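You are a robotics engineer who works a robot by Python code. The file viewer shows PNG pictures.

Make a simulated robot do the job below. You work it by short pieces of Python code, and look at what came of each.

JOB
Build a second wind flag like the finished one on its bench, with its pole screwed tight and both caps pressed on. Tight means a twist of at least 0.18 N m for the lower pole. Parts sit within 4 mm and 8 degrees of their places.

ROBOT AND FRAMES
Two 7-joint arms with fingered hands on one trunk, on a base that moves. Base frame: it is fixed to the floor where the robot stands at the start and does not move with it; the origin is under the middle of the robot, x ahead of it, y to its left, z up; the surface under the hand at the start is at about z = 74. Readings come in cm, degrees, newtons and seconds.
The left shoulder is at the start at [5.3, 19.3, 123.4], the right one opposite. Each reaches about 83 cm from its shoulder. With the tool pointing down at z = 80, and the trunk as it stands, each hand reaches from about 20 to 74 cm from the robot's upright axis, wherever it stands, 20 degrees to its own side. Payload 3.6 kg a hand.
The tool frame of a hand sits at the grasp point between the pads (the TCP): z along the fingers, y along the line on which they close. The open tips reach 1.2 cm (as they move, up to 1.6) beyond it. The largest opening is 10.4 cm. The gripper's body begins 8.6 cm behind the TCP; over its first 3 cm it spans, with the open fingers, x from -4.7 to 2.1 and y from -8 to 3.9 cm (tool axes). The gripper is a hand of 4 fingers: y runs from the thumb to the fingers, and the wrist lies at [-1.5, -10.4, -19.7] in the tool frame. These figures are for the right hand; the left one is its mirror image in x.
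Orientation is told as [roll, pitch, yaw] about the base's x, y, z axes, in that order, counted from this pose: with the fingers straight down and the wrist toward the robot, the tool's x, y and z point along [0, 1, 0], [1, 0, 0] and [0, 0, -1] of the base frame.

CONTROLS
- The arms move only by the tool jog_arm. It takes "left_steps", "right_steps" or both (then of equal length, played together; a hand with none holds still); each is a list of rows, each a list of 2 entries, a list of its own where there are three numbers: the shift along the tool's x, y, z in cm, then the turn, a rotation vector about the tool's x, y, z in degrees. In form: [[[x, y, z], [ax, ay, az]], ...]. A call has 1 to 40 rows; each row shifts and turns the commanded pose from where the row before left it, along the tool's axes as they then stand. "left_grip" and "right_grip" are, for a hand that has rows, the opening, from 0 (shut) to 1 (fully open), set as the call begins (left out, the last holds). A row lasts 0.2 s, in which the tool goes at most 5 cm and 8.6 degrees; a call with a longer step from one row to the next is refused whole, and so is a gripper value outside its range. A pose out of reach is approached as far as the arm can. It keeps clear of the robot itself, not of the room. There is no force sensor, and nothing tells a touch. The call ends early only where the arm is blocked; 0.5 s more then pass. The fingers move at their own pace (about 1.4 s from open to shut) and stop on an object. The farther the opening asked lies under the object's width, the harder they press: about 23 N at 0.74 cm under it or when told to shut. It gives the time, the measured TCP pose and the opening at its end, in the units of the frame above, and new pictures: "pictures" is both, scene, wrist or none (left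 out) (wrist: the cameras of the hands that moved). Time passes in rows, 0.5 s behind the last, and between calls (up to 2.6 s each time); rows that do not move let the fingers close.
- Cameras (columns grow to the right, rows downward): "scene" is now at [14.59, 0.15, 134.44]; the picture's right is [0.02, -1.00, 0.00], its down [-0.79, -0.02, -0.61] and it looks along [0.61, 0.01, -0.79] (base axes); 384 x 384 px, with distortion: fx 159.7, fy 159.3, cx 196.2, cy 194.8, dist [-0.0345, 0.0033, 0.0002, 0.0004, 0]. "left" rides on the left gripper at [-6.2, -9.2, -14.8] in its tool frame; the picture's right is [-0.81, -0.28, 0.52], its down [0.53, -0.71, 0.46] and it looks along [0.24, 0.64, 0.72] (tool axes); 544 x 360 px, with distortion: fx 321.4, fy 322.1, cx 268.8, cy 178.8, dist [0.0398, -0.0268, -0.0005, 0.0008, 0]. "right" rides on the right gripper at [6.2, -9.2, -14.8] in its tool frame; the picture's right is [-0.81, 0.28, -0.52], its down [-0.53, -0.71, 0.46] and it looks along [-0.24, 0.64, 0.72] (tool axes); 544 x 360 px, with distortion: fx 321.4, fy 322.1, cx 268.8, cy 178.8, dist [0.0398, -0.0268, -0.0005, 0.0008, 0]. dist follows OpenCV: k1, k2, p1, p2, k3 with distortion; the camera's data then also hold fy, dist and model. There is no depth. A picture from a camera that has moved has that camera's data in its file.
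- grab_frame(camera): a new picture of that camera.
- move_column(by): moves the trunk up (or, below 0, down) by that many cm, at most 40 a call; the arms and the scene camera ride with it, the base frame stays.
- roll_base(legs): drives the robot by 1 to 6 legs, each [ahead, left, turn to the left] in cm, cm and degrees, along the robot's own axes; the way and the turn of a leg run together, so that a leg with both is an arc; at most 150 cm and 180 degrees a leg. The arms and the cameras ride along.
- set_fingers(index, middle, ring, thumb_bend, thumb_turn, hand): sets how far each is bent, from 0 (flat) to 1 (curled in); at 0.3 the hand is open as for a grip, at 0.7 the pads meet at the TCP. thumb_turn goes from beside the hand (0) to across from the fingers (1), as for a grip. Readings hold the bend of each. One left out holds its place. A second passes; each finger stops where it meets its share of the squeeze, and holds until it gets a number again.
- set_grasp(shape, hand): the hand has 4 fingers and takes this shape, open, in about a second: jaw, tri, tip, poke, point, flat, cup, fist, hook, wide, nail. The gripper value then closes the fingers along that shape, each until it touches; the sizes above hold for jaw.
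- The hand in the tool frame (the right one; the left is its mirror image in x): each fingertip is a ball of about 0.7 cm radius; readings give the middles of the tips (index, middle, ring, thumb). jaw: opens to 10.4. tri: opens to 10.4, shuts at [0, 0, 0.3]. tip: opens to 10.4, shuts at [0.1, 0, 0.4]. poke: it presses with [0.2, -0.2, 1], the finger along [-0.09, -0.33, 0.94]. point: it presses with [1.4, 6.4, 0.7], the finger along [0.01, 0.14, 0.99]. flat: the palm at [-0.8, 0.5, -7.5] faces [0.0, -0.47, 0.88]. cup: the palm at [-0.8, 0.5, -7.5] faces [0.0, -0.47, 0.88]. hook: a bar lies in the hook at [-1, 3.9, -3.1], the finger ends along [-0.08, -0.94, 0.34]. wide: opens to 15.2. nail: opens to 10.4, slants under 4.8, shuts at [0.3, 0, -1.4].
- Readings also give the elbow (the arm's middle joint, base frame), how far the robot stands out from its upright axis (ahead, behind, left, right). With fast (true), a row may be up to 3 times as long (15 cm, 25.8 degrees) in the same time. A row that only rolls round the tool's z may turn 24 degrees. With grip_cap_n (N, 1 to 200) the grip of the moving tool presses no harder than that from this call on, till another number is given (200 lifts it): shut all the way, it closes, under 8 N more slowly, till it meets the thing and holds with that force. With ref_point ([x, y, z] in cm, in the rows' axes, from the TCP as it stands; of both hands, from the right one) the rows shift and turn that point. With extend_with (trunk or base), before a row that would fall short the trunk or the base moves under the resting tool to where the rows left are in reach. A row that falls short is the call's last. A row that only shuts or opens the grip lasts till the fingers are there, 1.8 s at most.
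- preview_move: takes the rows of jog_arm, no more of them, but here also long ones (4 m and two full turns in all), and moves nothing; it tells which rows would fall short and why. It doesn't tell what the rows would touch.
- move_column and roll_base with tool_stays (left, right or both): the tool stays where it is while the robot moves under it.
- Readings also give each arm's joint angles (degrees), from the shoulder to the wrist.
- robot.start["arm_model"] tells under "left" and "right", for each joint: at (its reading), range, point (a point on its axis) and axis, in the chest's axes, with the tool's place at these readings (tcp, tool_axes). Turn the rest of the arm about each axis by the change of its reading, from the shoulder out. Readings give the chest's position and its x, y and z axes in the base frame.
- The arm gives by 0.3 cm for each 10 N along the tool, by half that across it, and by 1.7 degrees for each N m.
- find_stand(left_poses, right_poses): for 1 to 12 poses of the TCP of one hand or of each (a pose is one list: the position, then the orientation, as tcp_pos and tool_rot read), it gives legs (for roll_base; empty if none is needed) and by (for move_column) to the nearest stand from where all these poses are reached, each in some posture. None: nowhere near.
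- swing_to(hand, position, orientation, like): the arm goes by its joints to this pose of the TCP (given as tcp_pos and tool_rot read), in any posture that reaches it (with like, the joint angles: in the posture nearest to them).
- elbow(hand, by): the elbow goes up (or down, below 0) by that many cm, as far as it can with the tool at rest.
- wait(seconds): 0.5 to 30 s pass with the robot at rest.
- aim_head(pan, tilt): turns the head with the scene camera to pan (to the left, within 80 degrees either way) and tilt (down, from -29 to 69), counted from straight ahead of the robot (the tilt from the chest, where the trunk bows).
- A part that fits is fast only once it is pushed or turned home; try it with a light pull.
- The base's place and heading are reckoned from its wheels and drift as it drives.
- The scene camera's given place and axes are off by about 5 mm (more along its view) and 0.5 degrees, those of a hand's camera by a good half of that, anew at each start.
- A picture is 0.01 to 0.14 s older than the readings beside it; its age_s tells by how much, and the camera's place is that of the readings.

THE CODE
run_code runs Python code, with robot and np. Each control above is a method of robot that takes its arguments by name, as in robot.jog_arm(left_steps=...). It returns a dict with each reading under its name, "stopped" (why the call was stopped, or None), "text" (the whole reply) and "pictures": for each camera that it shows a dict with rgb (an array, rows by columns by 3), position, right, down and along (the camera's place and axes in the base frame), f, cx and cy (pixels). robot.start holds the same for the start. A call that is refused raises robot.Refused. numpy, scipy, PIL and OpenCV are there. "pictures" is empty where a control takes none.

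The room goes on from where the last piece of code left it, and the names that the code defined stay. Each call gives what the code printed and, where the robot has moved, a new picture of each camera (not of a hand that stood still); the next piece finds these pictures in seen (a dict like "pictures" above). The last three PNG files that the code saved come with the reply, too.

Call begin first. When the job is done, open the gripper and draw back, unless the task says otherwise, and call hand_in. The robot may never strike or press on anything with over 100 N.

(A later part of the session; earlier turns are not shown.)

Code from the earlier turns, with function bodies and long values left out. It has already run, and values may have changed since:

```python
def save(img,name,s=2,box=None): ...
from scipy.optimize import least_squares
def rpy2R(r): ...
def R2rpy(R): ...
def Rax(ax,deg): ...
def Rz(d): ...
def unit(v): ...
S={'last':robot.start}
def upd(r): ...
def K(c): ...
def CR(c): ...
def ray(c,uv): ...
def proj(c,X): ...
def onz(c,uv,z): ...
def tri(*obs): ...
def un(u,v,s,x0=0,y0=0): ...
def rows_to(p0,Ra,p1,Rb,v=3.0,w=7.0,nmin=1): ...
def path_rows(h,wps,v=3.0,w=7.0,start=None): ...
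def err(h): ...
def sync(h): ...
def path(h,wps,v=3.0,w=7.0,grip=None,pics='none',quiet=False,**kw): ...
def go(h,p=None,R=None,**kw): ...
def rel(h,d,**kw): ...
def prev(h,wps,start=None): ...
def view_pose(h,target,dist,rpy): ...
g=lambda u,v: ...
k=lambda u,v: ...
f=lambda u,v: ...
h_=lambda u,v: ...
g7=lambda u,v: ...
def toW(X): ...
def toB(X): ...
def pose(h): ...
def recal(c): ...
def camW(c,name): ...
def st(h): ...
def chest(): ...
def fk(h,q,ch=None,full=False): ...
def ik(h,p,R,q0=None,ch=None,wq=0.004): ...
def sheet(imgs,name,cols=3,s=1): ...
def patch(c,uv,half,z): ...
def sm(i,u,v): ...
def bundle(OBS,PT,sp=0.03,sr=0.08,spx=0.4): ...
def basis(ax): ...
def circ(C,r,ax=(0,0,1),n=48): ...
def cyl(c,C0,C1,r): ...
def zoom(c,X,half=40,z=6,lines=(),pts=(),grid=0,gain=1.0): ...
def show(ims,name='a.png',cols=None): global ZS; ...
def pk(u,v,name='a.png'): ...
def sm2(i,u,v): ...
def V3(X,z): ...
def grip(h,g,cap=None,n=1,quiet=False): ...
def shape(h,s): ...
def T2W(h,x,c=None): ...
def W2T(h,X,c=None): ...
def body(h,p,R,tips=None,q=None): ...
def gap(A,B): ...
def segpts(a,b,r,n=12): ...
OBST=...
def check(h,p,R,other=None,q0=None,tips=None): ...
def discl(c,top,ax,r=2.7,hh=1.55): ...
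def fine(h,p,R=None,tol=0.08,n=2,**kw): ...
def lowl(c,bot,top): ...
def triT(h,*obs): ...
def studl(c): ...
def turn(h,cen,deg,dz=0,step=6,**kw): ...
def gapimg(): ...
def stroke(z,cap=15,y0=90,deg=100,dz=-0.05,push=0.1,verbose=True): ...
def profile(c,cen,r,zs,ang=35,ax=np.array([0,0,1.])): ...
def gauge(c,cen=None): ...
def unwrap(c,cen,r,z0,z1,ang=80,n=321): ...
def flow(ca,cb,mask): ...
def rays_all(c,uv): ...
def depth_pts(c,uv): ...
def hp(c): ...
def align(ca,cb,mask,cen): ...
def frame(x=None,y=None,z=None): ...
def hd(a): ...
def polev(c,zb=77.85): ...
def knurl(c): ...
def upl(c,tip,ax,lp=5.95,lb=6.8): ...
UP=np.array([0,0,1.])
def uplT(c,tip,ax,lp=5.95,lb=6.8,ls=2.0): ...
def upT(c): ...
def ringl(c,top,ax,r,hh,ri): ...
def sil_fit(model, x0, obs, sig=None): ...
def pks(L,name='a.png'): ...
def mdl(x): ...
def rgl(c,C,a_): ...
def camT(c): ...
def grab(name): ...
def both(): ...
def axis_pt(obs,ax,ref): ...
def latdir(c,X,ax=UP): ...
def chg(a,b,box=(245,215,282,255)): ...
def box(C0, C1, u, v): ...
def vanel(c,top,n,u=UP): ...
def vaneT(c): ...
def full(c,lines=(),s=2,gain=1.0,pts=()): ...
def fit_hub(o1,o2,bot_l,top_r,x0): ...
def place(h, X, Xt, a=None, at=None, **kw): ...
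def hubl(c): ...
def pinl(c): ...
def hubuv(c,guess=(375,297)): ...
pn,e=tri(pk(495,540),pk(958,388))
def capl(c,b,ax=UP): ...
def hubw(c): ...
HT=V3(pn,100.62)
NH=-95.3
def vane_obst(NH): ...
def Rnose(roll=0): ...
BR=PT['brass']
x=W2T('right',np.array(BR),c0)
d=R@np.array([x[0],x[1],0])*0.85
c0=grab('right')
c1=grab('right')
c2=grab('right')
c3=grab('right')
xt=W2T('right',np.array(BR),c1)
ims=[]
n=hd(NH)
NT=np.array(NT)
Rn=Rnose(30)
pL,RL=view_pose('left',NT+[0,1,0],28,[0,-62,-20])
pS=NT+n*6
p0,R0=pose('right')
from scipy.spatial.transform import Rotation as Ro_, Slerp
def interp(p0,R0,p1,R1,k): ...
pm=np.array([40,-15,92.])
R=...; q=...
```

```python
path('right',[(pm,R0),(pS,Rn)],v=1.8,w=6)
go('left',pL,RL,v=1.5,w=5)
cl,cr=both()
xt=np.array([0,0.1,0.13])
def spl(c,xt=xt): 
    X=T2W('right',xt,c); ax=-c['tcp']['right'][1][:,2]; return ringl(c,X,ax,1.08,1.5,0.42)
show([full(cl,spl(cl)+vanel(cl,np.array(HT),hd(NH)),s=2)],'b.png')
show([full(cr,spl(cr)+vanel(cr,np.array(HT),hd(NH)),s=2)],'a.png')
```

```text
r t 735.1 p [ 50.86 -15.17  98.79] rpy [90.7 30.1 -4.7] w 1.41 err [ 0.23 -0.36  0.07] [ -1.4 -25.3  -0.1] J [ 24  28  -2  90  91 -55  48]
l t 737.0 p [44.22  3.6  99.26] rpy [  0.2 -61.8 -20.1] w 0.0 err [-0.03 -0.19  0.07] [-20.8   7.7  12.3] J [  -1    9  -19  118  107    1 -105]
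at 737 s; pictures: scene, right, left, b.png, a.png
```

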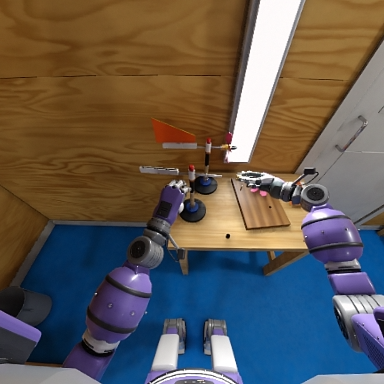

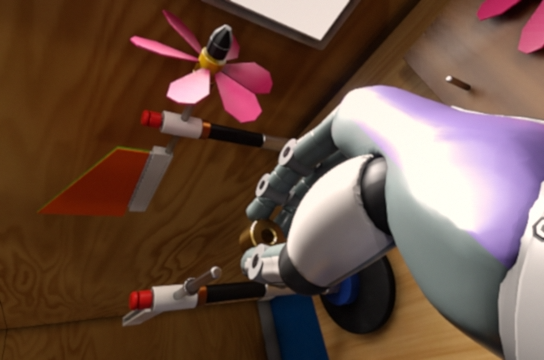

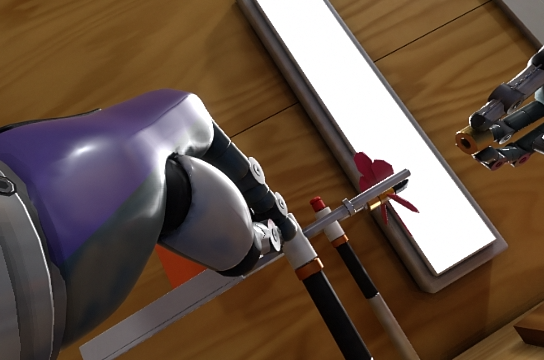

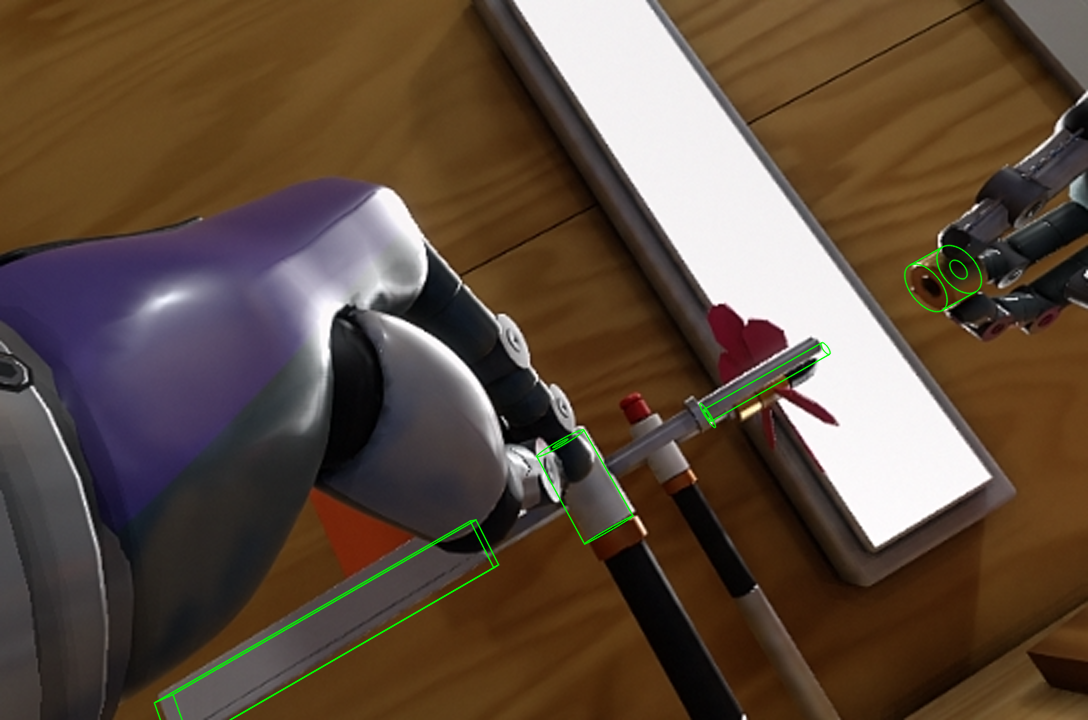

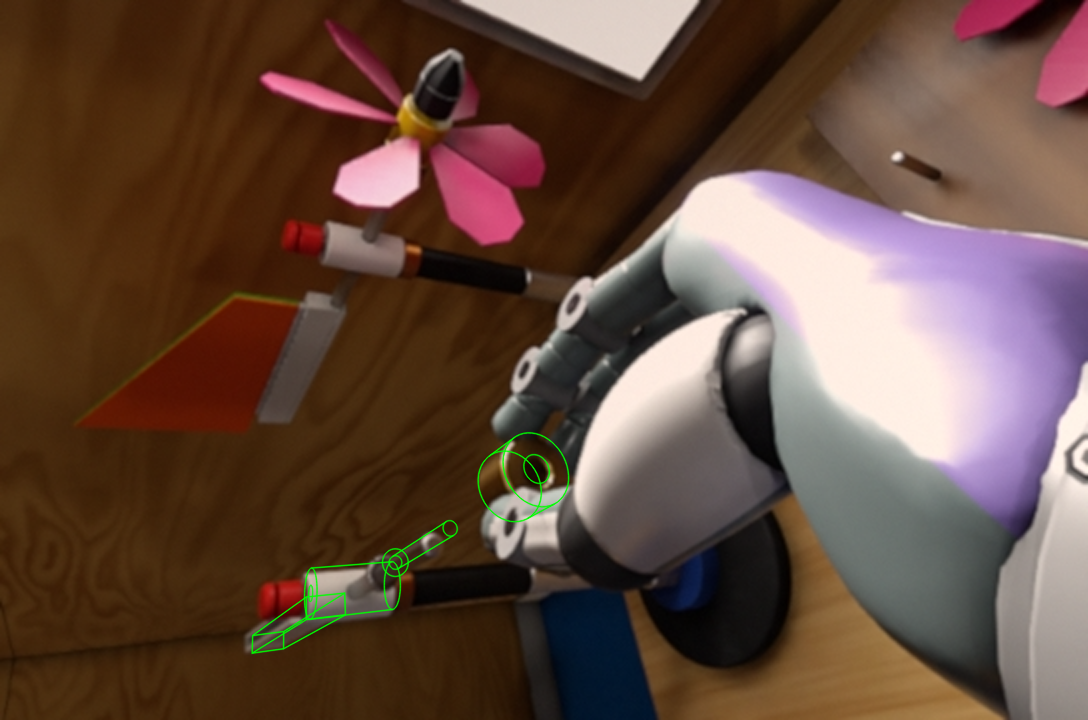

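```python
R0=np.array([[0,1,0],[1,0,0],[0,0,-1.]])
import types,dis
def gl(code):
    s={i.argval for i in dis.get_instructions(code) if i.opname=='LOAD_GLOBAL'}
    for k in code.co_consts:
        if isinstance(k,types.CodeType): s|=gl(k)
    return s
G=set()
for k_,v_ in list(globals().items()):
    if isinstance(v_,types.FunctionType) and v_.__globals__ is globals(): G|=gl(v_.__code__)
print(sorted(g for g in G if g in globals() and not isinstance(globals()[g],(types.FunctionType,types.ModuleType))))
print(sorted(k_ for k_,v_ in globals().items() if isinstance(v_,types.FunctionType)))
st('right'); st('left')
cl,cr=both()
Xs=T2W('right',xt+[0,0,1.5])
show([zoom(cl,NT,30,10,gain=1.3),zoom(cr,NT+[0,1,0],30,10,gain=1.3),zoom(cl,Xs,30,10,gain=1.3),zoom(cr,Xs,30,10,gain=1.3)],cols=2)
```

```text
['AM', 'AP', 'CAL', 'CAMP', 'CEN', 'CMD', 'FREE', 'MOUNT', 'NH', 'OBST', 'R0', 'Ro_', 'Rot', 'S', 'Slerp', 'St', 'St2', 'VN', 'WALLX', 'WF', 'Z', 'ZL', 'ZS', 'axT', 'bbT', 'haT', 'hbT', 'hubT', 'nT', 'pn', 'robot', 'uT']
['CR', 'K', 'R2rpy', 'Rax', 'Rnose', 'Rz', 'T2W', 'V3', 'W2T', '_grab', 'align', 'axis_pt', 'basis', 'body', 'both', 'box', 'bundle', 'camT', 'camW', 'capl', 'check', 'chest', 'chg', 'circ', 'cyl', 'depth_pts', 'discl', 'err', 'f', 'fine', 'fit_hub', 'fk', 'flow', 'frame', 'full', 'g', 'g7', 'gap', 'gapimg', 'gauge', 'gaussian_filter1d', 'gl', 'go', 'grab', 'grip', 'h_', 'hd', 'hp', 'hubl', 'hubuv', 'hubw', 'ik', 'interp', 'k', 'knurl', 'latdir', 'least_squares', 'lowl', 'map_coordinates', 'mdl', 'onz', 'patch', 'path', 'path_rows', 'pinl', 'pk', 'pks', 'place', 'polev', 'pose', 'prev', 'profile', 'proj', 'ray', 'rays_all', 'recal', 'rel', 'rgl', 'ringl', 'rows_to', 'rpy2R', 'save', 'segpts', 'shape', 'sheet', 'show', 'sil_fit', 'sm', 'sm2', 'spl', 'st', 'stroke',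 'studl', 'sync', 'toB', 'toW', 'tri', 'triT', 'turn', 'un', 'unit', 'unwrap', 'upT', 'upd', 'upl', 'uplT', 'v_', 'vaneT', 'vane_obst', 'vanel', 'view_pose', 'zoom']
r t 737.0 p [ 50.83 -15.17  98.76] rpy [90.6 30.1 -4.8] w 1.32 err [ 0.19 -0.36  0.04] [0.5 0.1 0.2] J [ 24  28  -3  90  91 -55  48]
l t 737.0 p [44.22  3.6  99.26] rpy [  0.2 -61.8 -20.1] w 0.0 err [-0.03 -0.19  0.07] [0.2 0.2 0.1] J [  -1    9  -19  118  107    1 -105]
at 737 s; pictures: a.png
```

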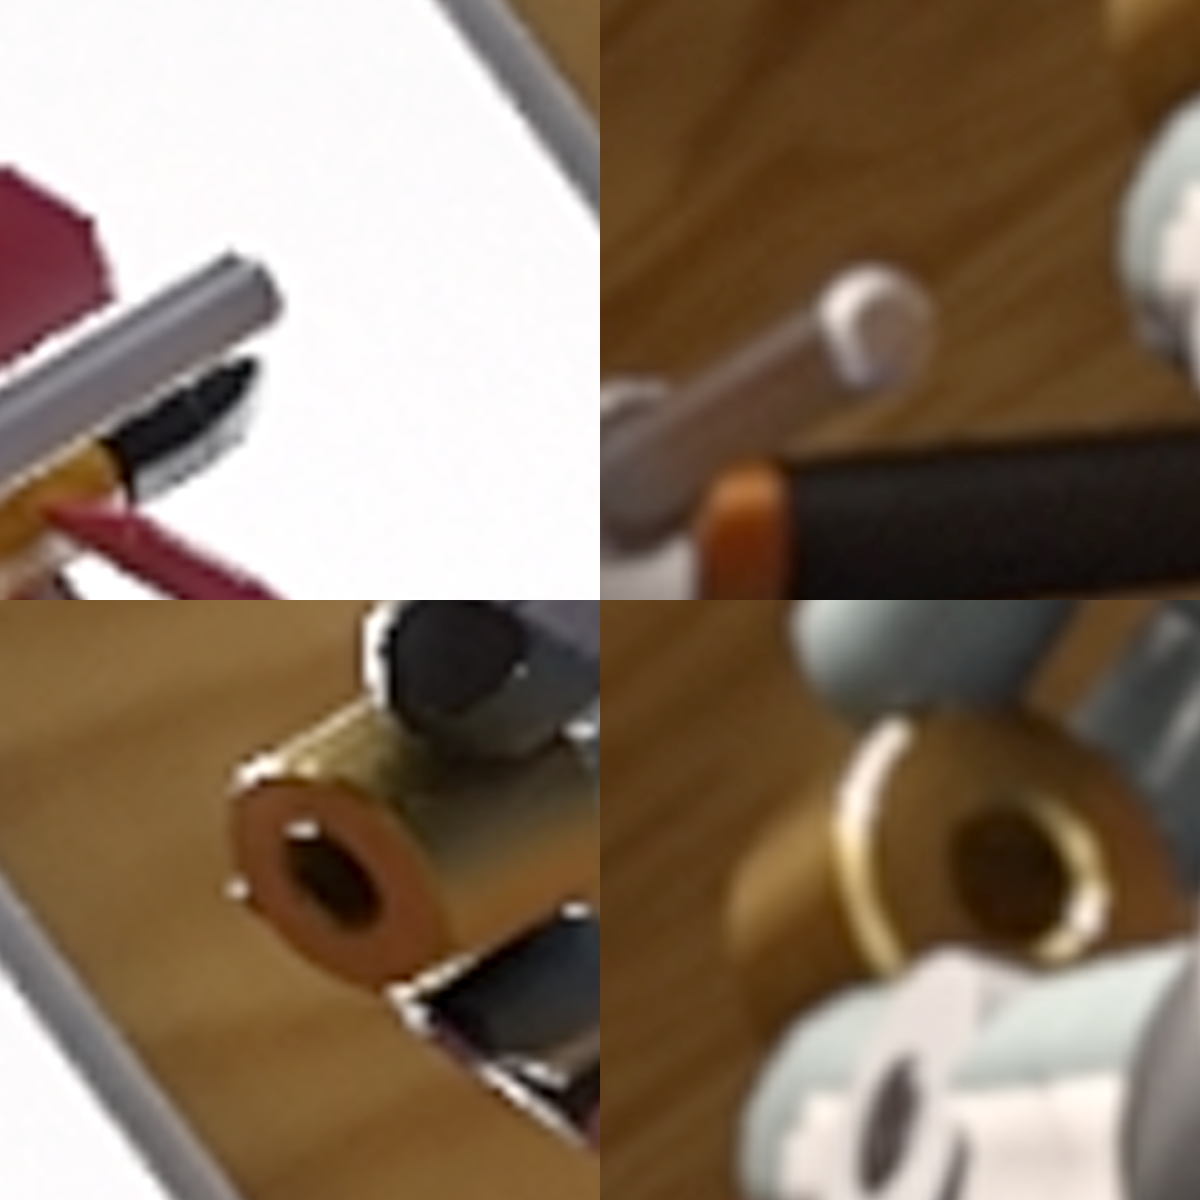

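```python
o=pks([(260,277),(882,325),(331,878),(1028,880)])
tipX,res=tri(o[0],o[1]); print(tipX,res)
axs=cr['tcp']['right'][1][:,2]
def fit2(x0,obs):
    # obs: (cam,uv,offset vec)
    s=least_squares(lambda x:np.concatenate([proj(c,x+d)-uv for (c,uv),d in obs]),x0); return s.x,s.fun.round(1)
Xf,res=fit2(Xs,[(o[2],0*axs),(o[3],-1.5*axs)]); print(Xf,res,W2T('right',Xf,cr))
d=tipX-np.array(HT); nh=np.degrees(np.arctan2(d[1],d[0])); print(nh,np.linalg.norm(d[:2]))
col=tipX-hd(nh)*5.4
show([zoom(cl,col,35,10,gain=1.3,lines=ringl(cl,col,hd(nh),.55,.3,.3)),zoom(cr,col,35,10,gain=1.3,lines=ringl(cr,col,hd(nh),.55,.3,.3))],cols=2)
show([zoom(c,Xf,35,10,gain=1.3,lines=ringl(c,Xf,axs,1.08,1.5,.4)+[circ(Xf-1.5*axs,.4,axs)]) for c in (cl,cr)],'b.png')
```

```text
Traceback (most recent call last):
  File "code143", line 3, in <module>
    tipX,res=tri(o[0],o[1]); print(tipX,res)
             ~~~^^^^^^^^^^^
  File "code2", line 34, in tri
    for c,uv in obs:
        ^^^^
ValueError: too many values to unpack (expected 2)
at 737 s; pictures: none, as the robot has not moved
```

```python
o=[pk(*u) for u in [(260,277),(882,325),(331,878),(1028,880)]]
tipX,res=tri(o[0],o[1]); print(tipX,res)
axs=cr['tcp']['right'][1][:,2]
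def fit2(x0,obs):
    s=least_squares(lambda x:np.concatenate([proj(c,x+d)-uv for (c,uv),d in obs]),x0); return s.x,s.fun.round(1)
Xf,res=fit2(Xs,[(o[2],0*axs),(o[3],-1.5*axs)]); print(Xf,res,W2T('right',Xf,cr))
d=tipX-np.array(HT); nh=np.degrees(np.arctan2(d[1],d[0])); print(nh,np.linalg.norm(d[:2]))
col=tipX-hd(nh)*5.4
show([zoom(cl,col,35,10,gain=1.3,lines=ringl(cl,col,hd(nh),.55,.3,.3)),zoom(cr,col,35,10,gain=1.3,lines=ringl(cr,col,hd(nh),.55,.3,.3))],cols=2)
show([zoom(c,Xf,35,10,gain=1.3,lines=ringl(c,Xf,axs,1.08,1.5,.4)+[circ(Xf-1.5*axs,.4,axs)]) for c in (cl,cr)],'b.png')
```

```text
[50.8  -8.46 99.12] [0.09 0.09]
[ 50.67 -13.58  98.81] [-0.8 -0.4  0.7  0.1] [-0.09 -0.03  1.53]
-97.59727608515139 10.768041061873173
at 737 s; pictures: a.png, b.png
```

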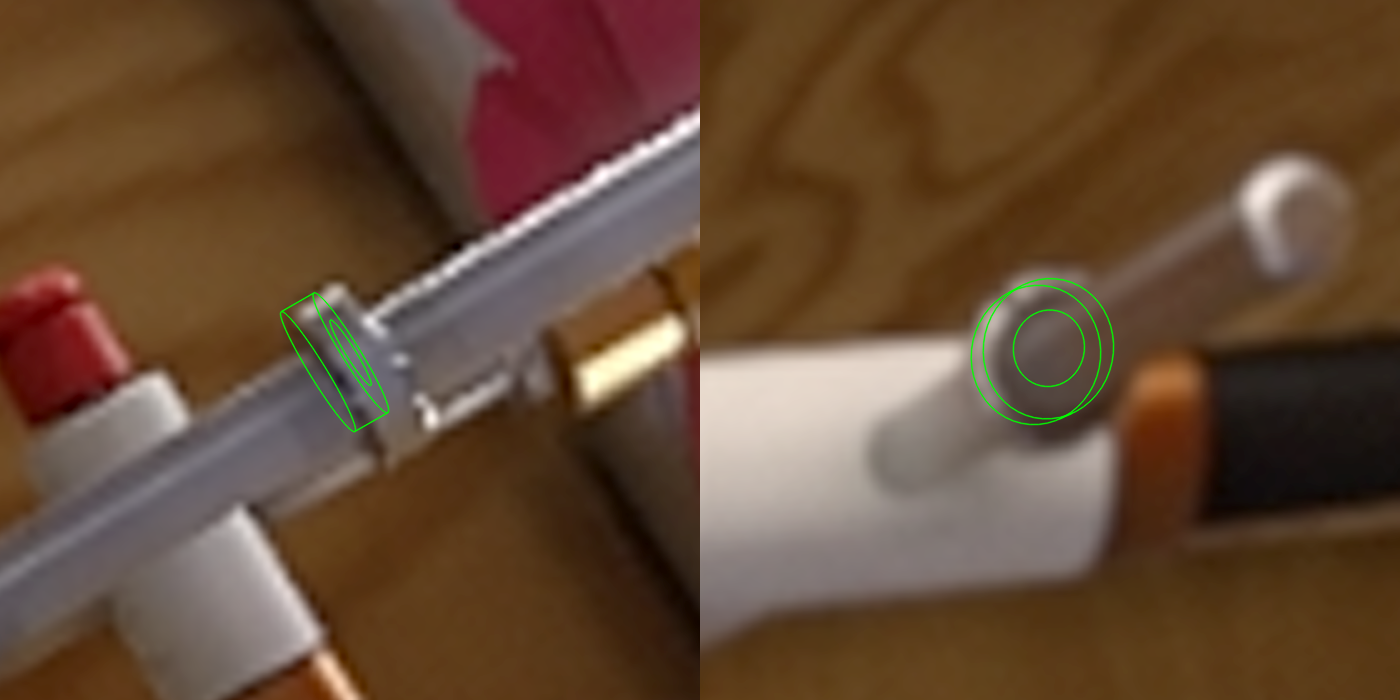

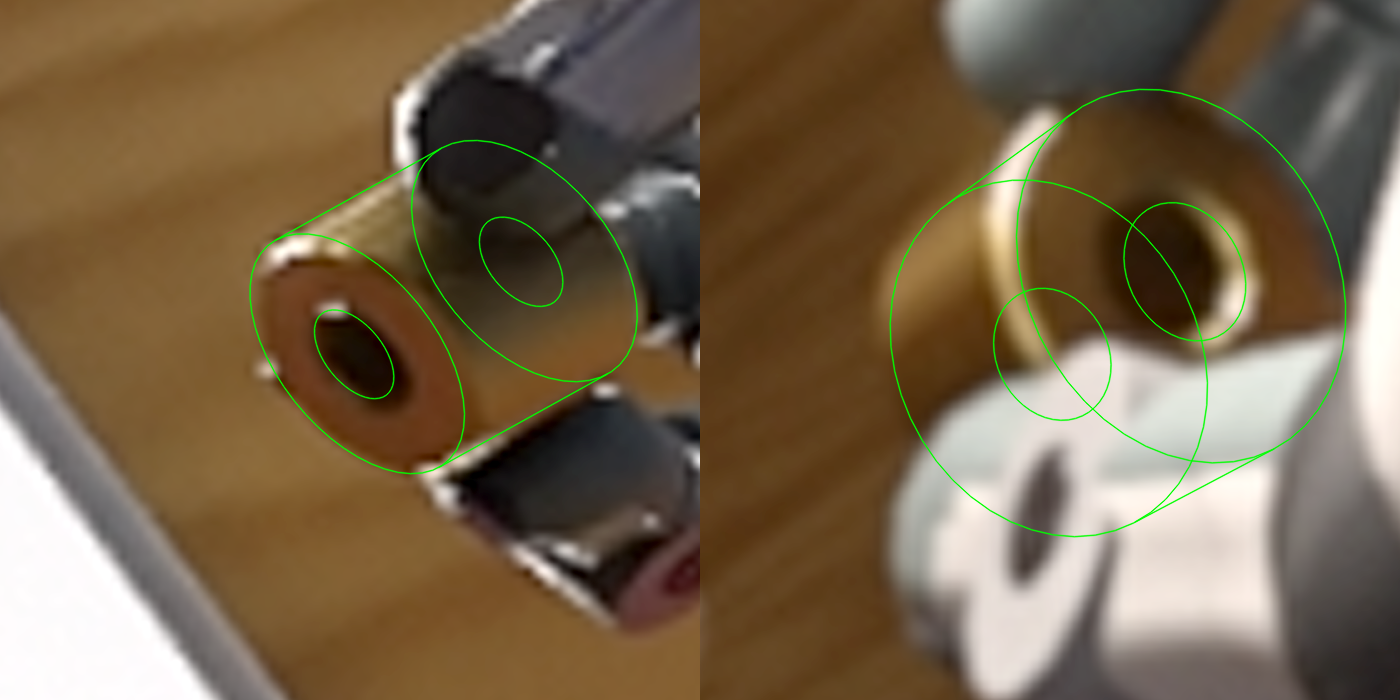

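```python
colX,res=tri(pk(372,345),pk(1062,357)); print(colX,res)
rootX,res=tri(pk(190,447),pk(915,455)); print('root',rootX,res)
sd=unit(tipX-colX); print(sd,np.linalg.norm(tipX-colX),np.degrees(np.arctan2(sd[1],sd[0])),np.degrees(np.arcsin(sd[2])))
sd=unit(hd(-97.0)+UP*np.tan(np.radians(1.5)))
place('right',Xf,tipX+sd*0.8,axs,-sd,v=0.8,w=2)
cl,cr=both()
xfT=W2T('right',Xf,o[3][0])
def nose_view(cl,cr,X,lines=lambda c:[],half=35,z=10,name='a.png'):
    show([zoom(c,X,half,z,gain=1.3,lines=lines(c)) for c in (cl,cr)],name)
nose_view(cl,cr,tipX+sd*0.8)
```

```text
[51.38 -3.26 99.07] [0. 0.]
root [51.2  -1.43 99.38] [0.33 0.33]
[-0.11 -0.99  0.01] 5.236567572787276 -96.44822419192809 0.49178304950569257
r t 738.7 p [ 50.56 -10.74  99.32] rpy [88.3 29.8 -7.7] w 1.32 err [-0.05 -0.24  0.22] [ 0.5 -0.2  0.5] J [ 23  26  -7  97  80 -50  58]
at 739 s; pictures: scene, right, a.png
```

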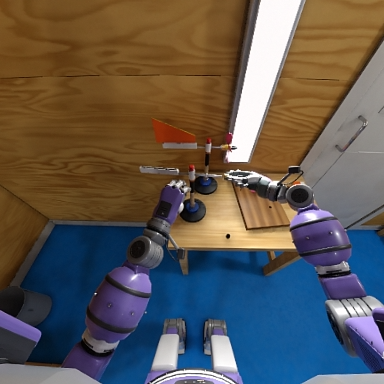

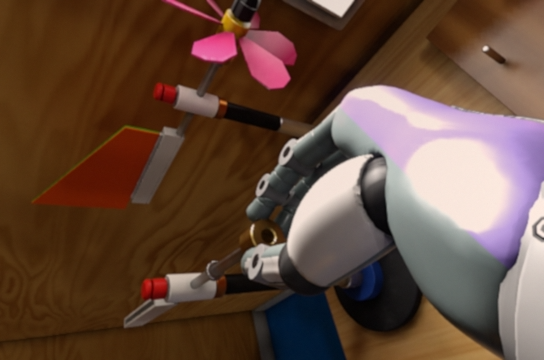

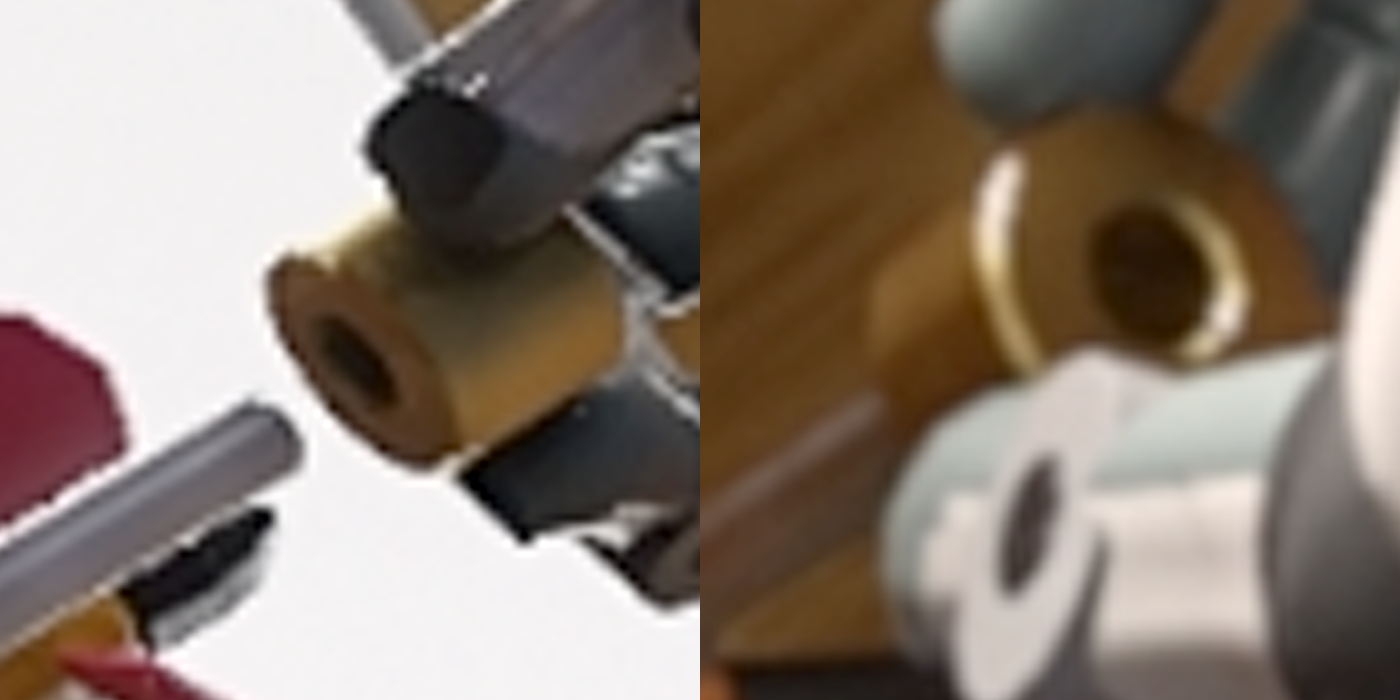

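```python
hl,hr,tl=pk(358,358),pk(1168,273),pk(274,434)
axs=cr['tcp']['right'][1][:,2]
Xf,res=fit2(Xs,[(hl,0*axs),(hr,-1.5*axs)]); print(Xf,res)
def shl(c): return cyl(c,tipX-sd*5.25,tipX,.33)+[np.array([tipX-sd*8,tipX+sd*3])]+[circ(tipX-sd*5.25,.62,sd)]
show([zoom(c,tipX-sd*1.5,55,6,gain=1.5,lines=shl(c)) for c in (cl,cr)])
show([zoom(c,tipX-sd*1.5,55,6,gain=1.5) for c in (cl,cr)],'b.png')
```

```text
[50.71 -9.22 99.15] [-1.  -0.4  0.8 -0. ]
at 739 s; pictures: a.png, b.png
```

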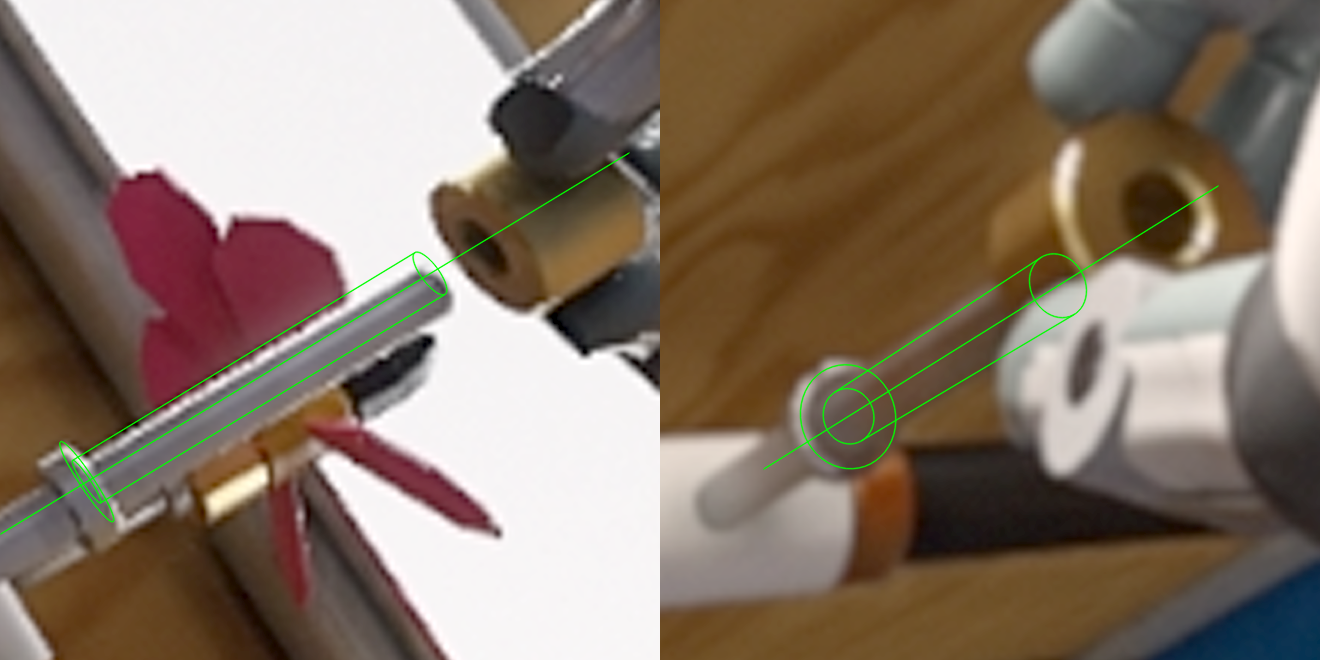

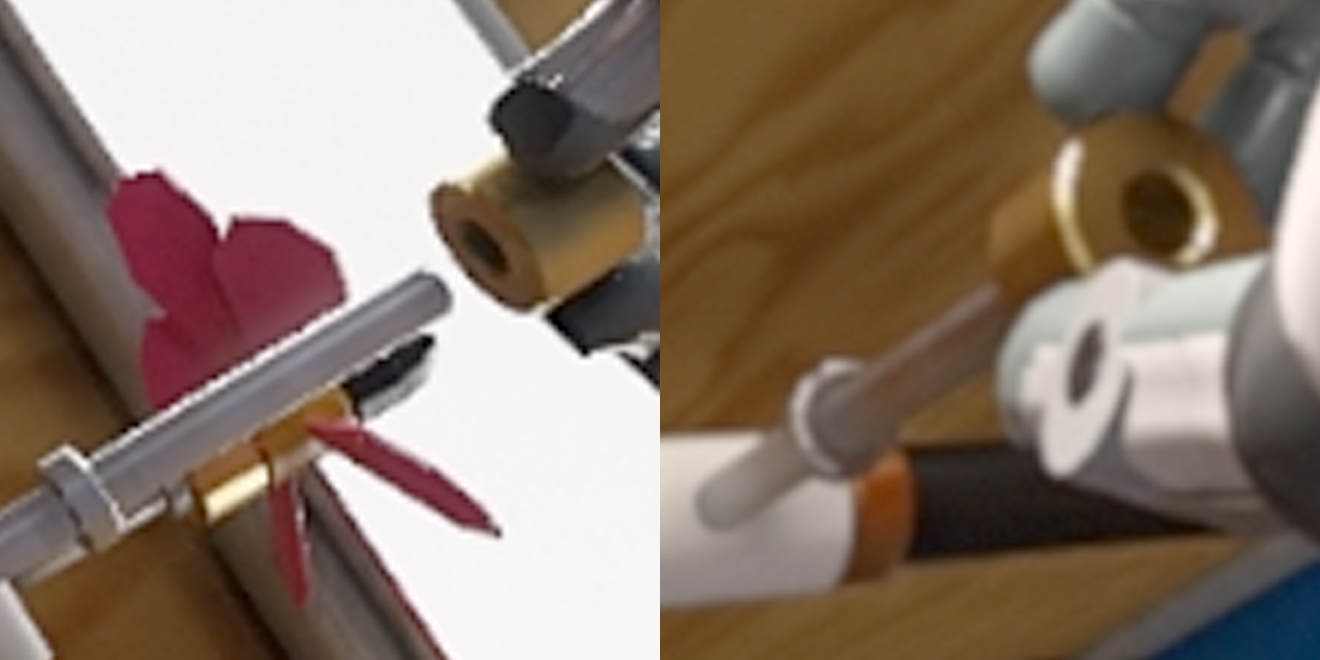

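```python
def perp(c,X,ax):
    # world unit vector across the axis as seen by c, sign: toward picture up
    v=unit(np.cross(ax,X-c['position'])); 
    return v if (proj(c,X+v*.1)-proj(c,X))[1]<0 else -v
def corr(cl,cr,X,ax,ol,orr):
    # offsets (cm, + = part lies picture-up of the target line) -> move
    A=np.array([perp(cl,X,ax),perp(cr,X,ax),ax]); print(A.round(2)); return -np.linalg.solve(A,[ol,orr,0])
dd=corr(cl,cr,tipX,sd,0.11,0.11); print(dd)
rel('right',dd-sd*0.5,v=0.2)
cl,cr=both(); ref=cr
show([zoom(c,tipX-sd*0.8,45,7,gain=1.5) for c in (cl,cr)])
```

```text
[[-0.04  0.03  1.  ]
 [ 0.89 -0.1   0.44]
 [-0.12 -0.99  0.03]]
[-0.07  0.01 -0.11]
r t 739.5 p [ 50.63 -10.28  99.23] rpy [88.2 29.8 -7.7] w 1.32 err [ 0.03 -0.29  0.26] [ 0.4 -0.2  0.5] J [ 23  26  -8  97  79 -49  58]
at 740 s; pictures: scene, right, a.png
```

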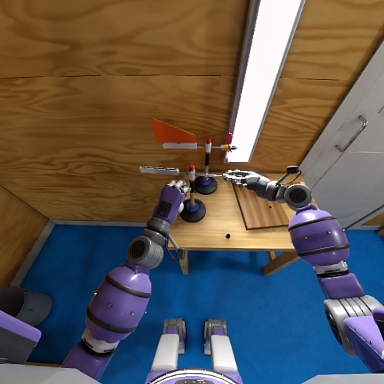

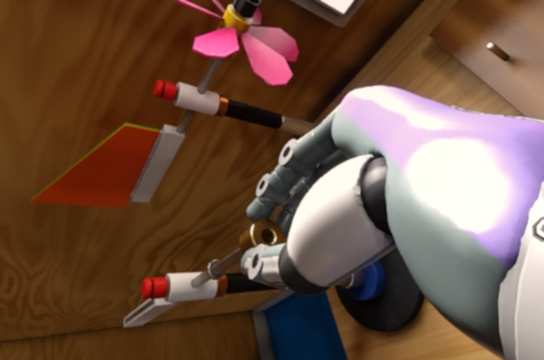

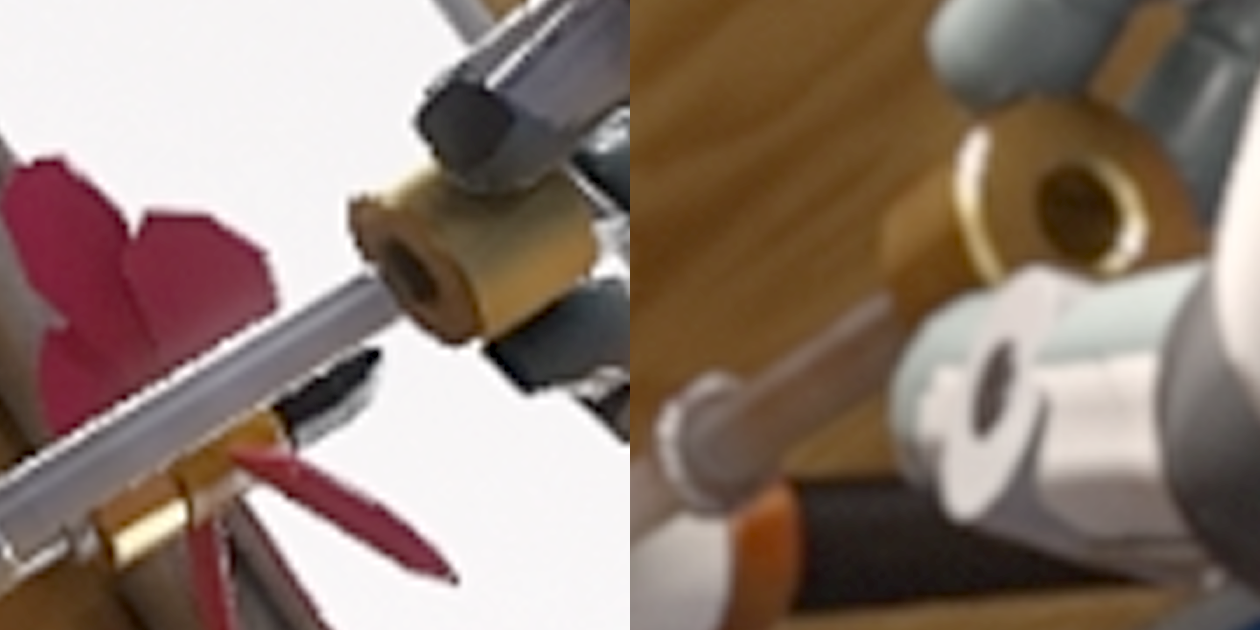

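```python
ims=[]
for i in range(3):
    rel('right',-sd*0.3,v=0.15,quiet=True)
    cl,cr=both(); ch_=chg(ref,cr,(255,220,280,243)); print(i,ch_,err('right')[0].round(2))
    ims+=[zoom(c,tipX-sd*0.8,45,5,gain=1.5) for c in (cl,cr)]
    if max(abs(ch_[0]),abs(ch_[1]))>0.6: break
show(ims[0::2]+ims[1::2],cols=len(ims)//2)
```

```text
0 (0.0, 0.02, 0.999) [ 0.02 -0.22  0.15]
1 (0.03, -0.01, 0.998) [ 0.1  -0.14  0.28]
2 (0.6, -0.39, 0.967) [-0.04 -0.26  0.24]
at 742 s; pictures: scene, right, a.png
```

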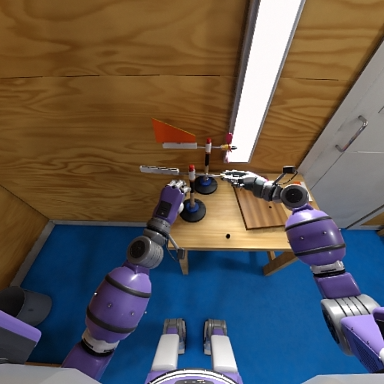

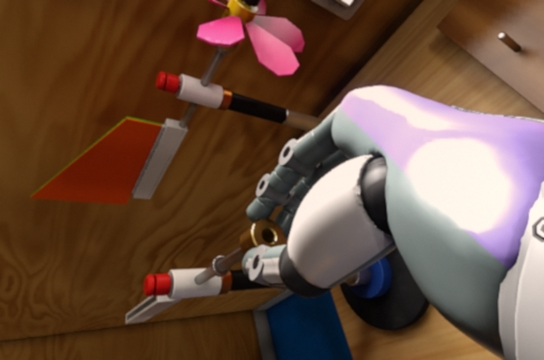

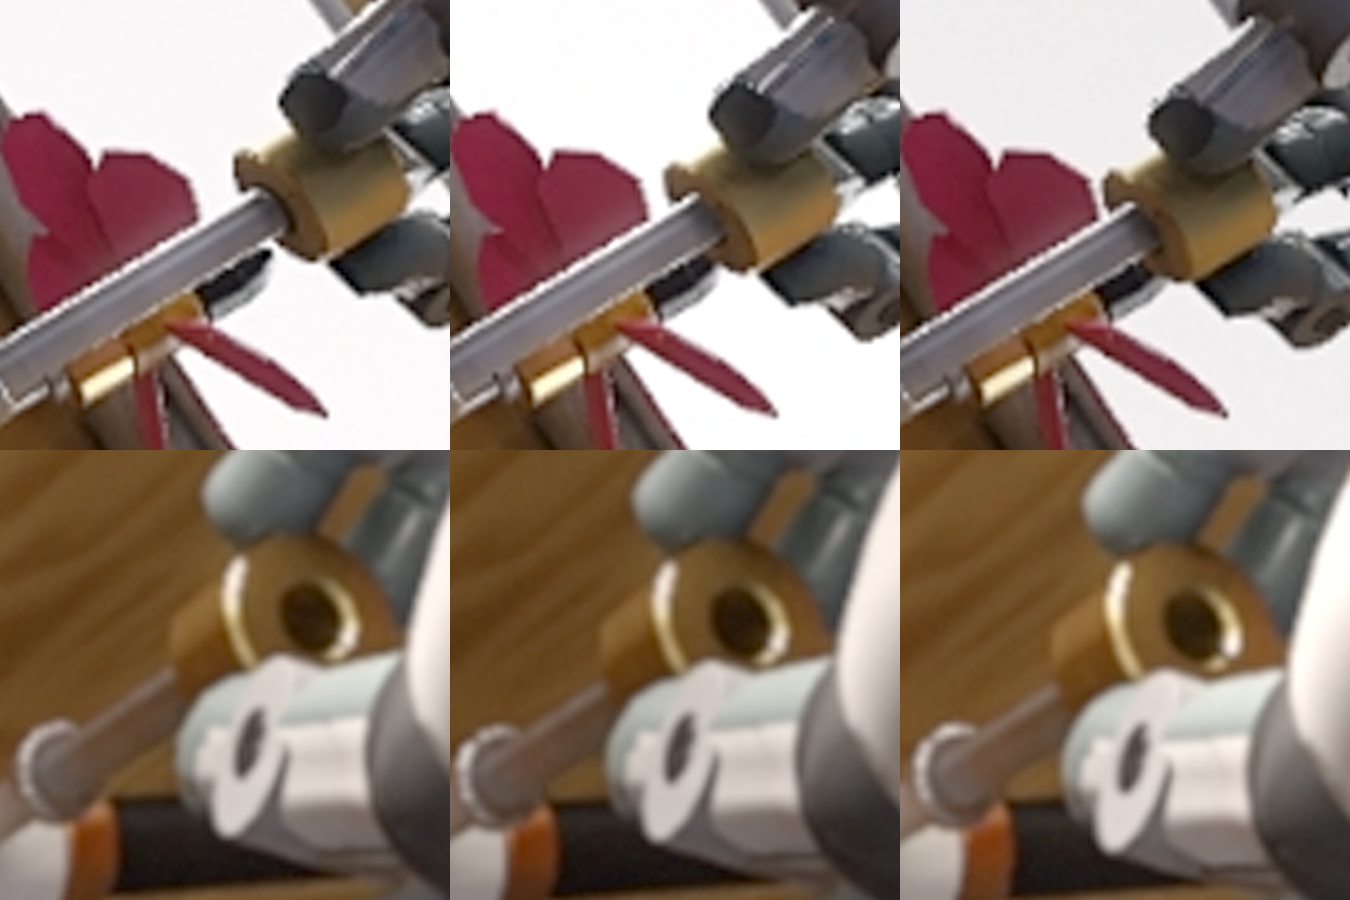

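```python
refL=cl
def polechg(a,b):
    uv=proj(a,V3(pn,96.0)).astype(int); return chg(a,b,(uv[0]-18,uv[1]-18,uv[0]+18,uv[1]+18))
ims=[]
for i in range(3):
    rel('right',-sd*0.3,v=0.15,quiet=True)
    cl,cr=both(); ch_=chg(ref,cr,(255,220,280,243)); pc=polechg(refL,cl); print(i,ch_,pc,err('right')[0].round(2))
    ims+=[zoom(c,tipX-sd*1.2,45,5,gain=1.5) for c in (cl,cr)]
    if max(abs(ch_[0]),abs(ch_[1]))>1.6 or max(abs(pc[0]),abs(pc[1]))>1: break
show(ims[0::2]+ims[1::2],cols=len(ims)//2)
```

```text
0 (0.61, -0.43, 0.963) (-0.08, 0.16, 0.995) [ 0.19 -0.31  0.16]
1 (0.6, -0.5, 0.962) (0.03, -0.01, 0.998) [ 0.15 -0.2   0.09]
2 (0.62, -0.58, 0.789) (-0.02, 0.06, 0.998) [ 0.11 -0.21  0.11]
at 744 s; pictures: scene, right, a.png
```

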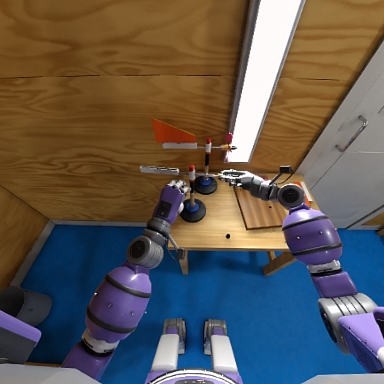

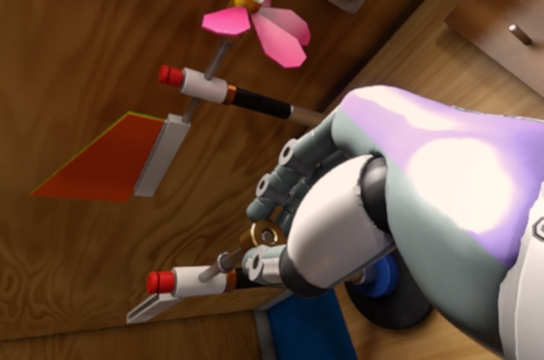

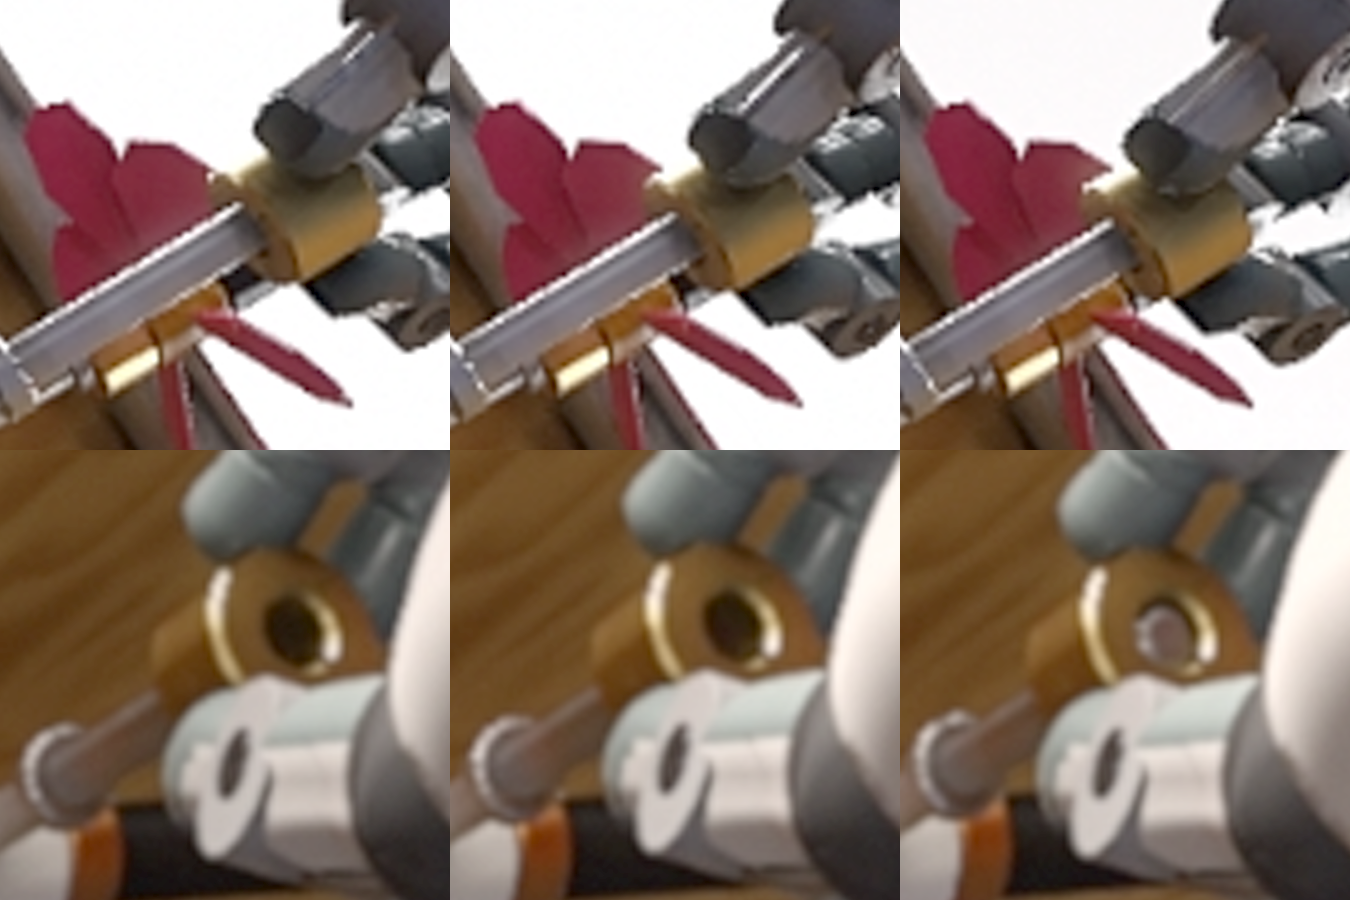

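```python
ims=[]
sd2=unit(hd(-96.8)+UP*np.tan(np.radians(0.8)))
for i in range(4):
    rel('right',-sd2*0.8,v=0.25,quiet=True)
    cl,cr=both(); ch_=chg(ref,cr,(250,220,263,243)); pc=polechg(refL,cl); print(i,ch_,pc,err('right')[0].round(2))
    ims+=[zoom(c,T2W('right',[0,0,1.6]),45,4,gain=1.5) for c in (cl,cr)]
    if max(abs(pc[0]),abs(pc[1]))>1: break
show(ims[0::2]+ims[1::2],cols=len(ims)//2)
```

```text
0 (0.46, -0.18, 0.981) (0.05, 0.0, 0.998) [ 0.06 -0.27  0.13]
1 (0.5, -0.17, 0.981) (0.04, 0.05, 0.998) [ 0.27 -0.22  0.1 ]
2 (1.24, -0.33, 0.985) (0.06, 0.06, 0.997) [ 0.15 -0.36  0.14]
3 (1.21, -0.31, 0.988) (0.02, 0.04, 0.997) [ 0.05 -0.3   0.08]
at 748 s; pictures: scene, right, a.png
```

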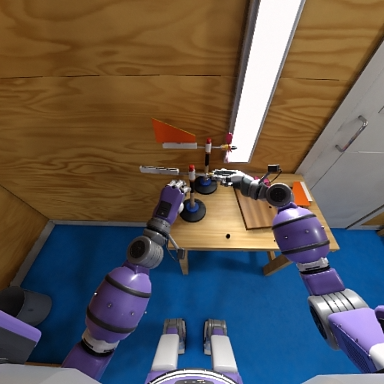

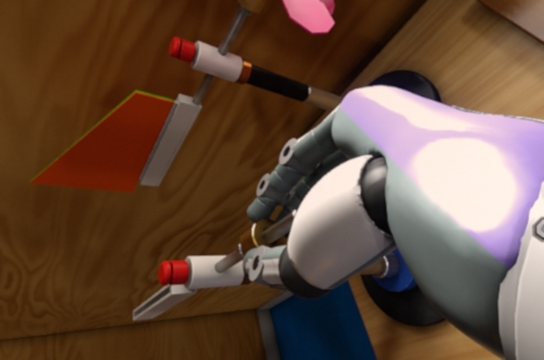

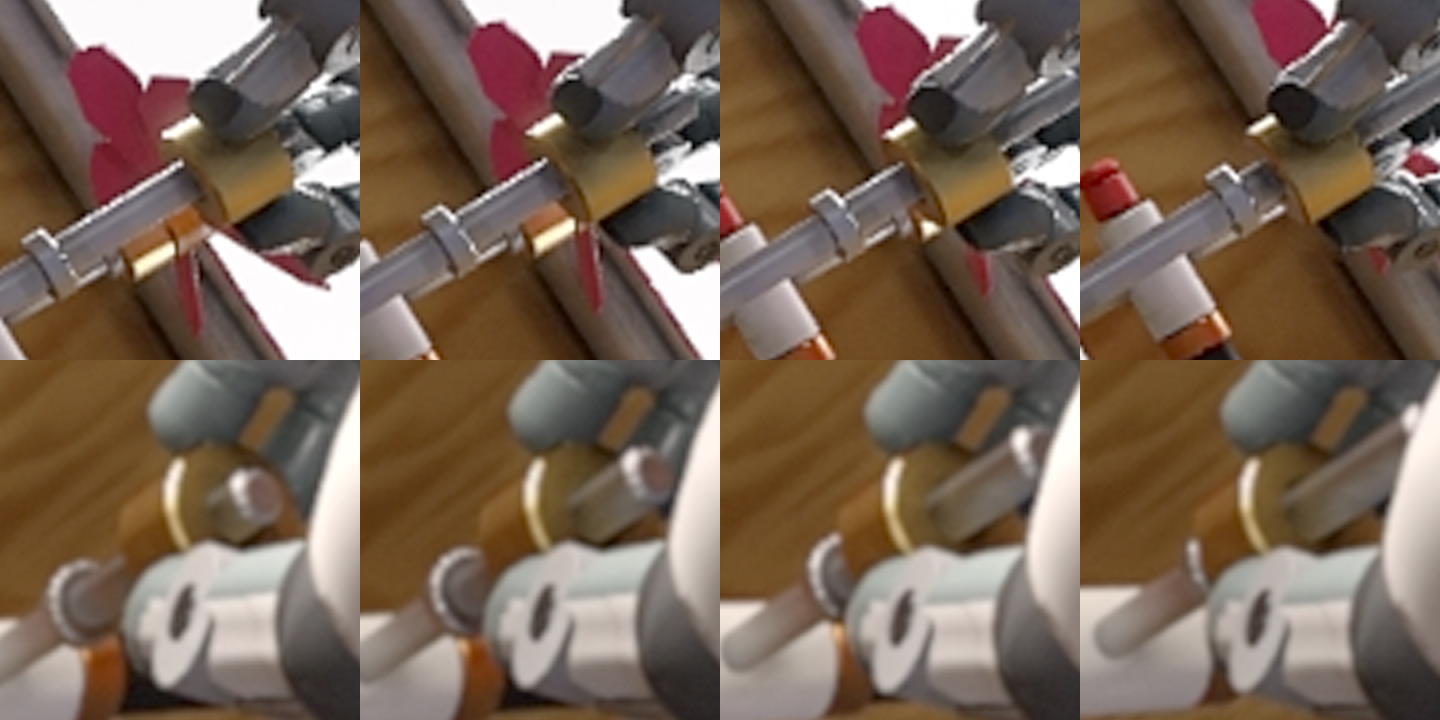

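```python
ims=[]
for s_ in (0.45,0.15,0.12):
    rel('right',-sd2*s_,v=0.15,quiet=True)
    cl,cr=both(); ch_=chg(ref,cr,(250,220,263,243)); pc=polechg(refL,cl); print(s_,ch_,pc,err('right')[0].round(2))
    ims+=[zoom(cl,colX,25,10,gain=1.5)]
    if max(abs(pc[0]),abs(pc[1]))>0.4: break
show(ims)
```

```text
0.45 (1.24, -0.26, 0.987) (-0.2, 0.2, 0.975) [ 0.12 -0.32 -0.07]
0.15 (0.64, 0.02, 0.992) (0.01, 0.19, 0.983) [ 0.08 -0.31  0.02]
0.12 (0.71, -0.24, 0.99) (-0.33, 0.27, 0.967) [ 0.11 -0.29  0.12]
at 750 s; pictures: scene, right, a.png
```

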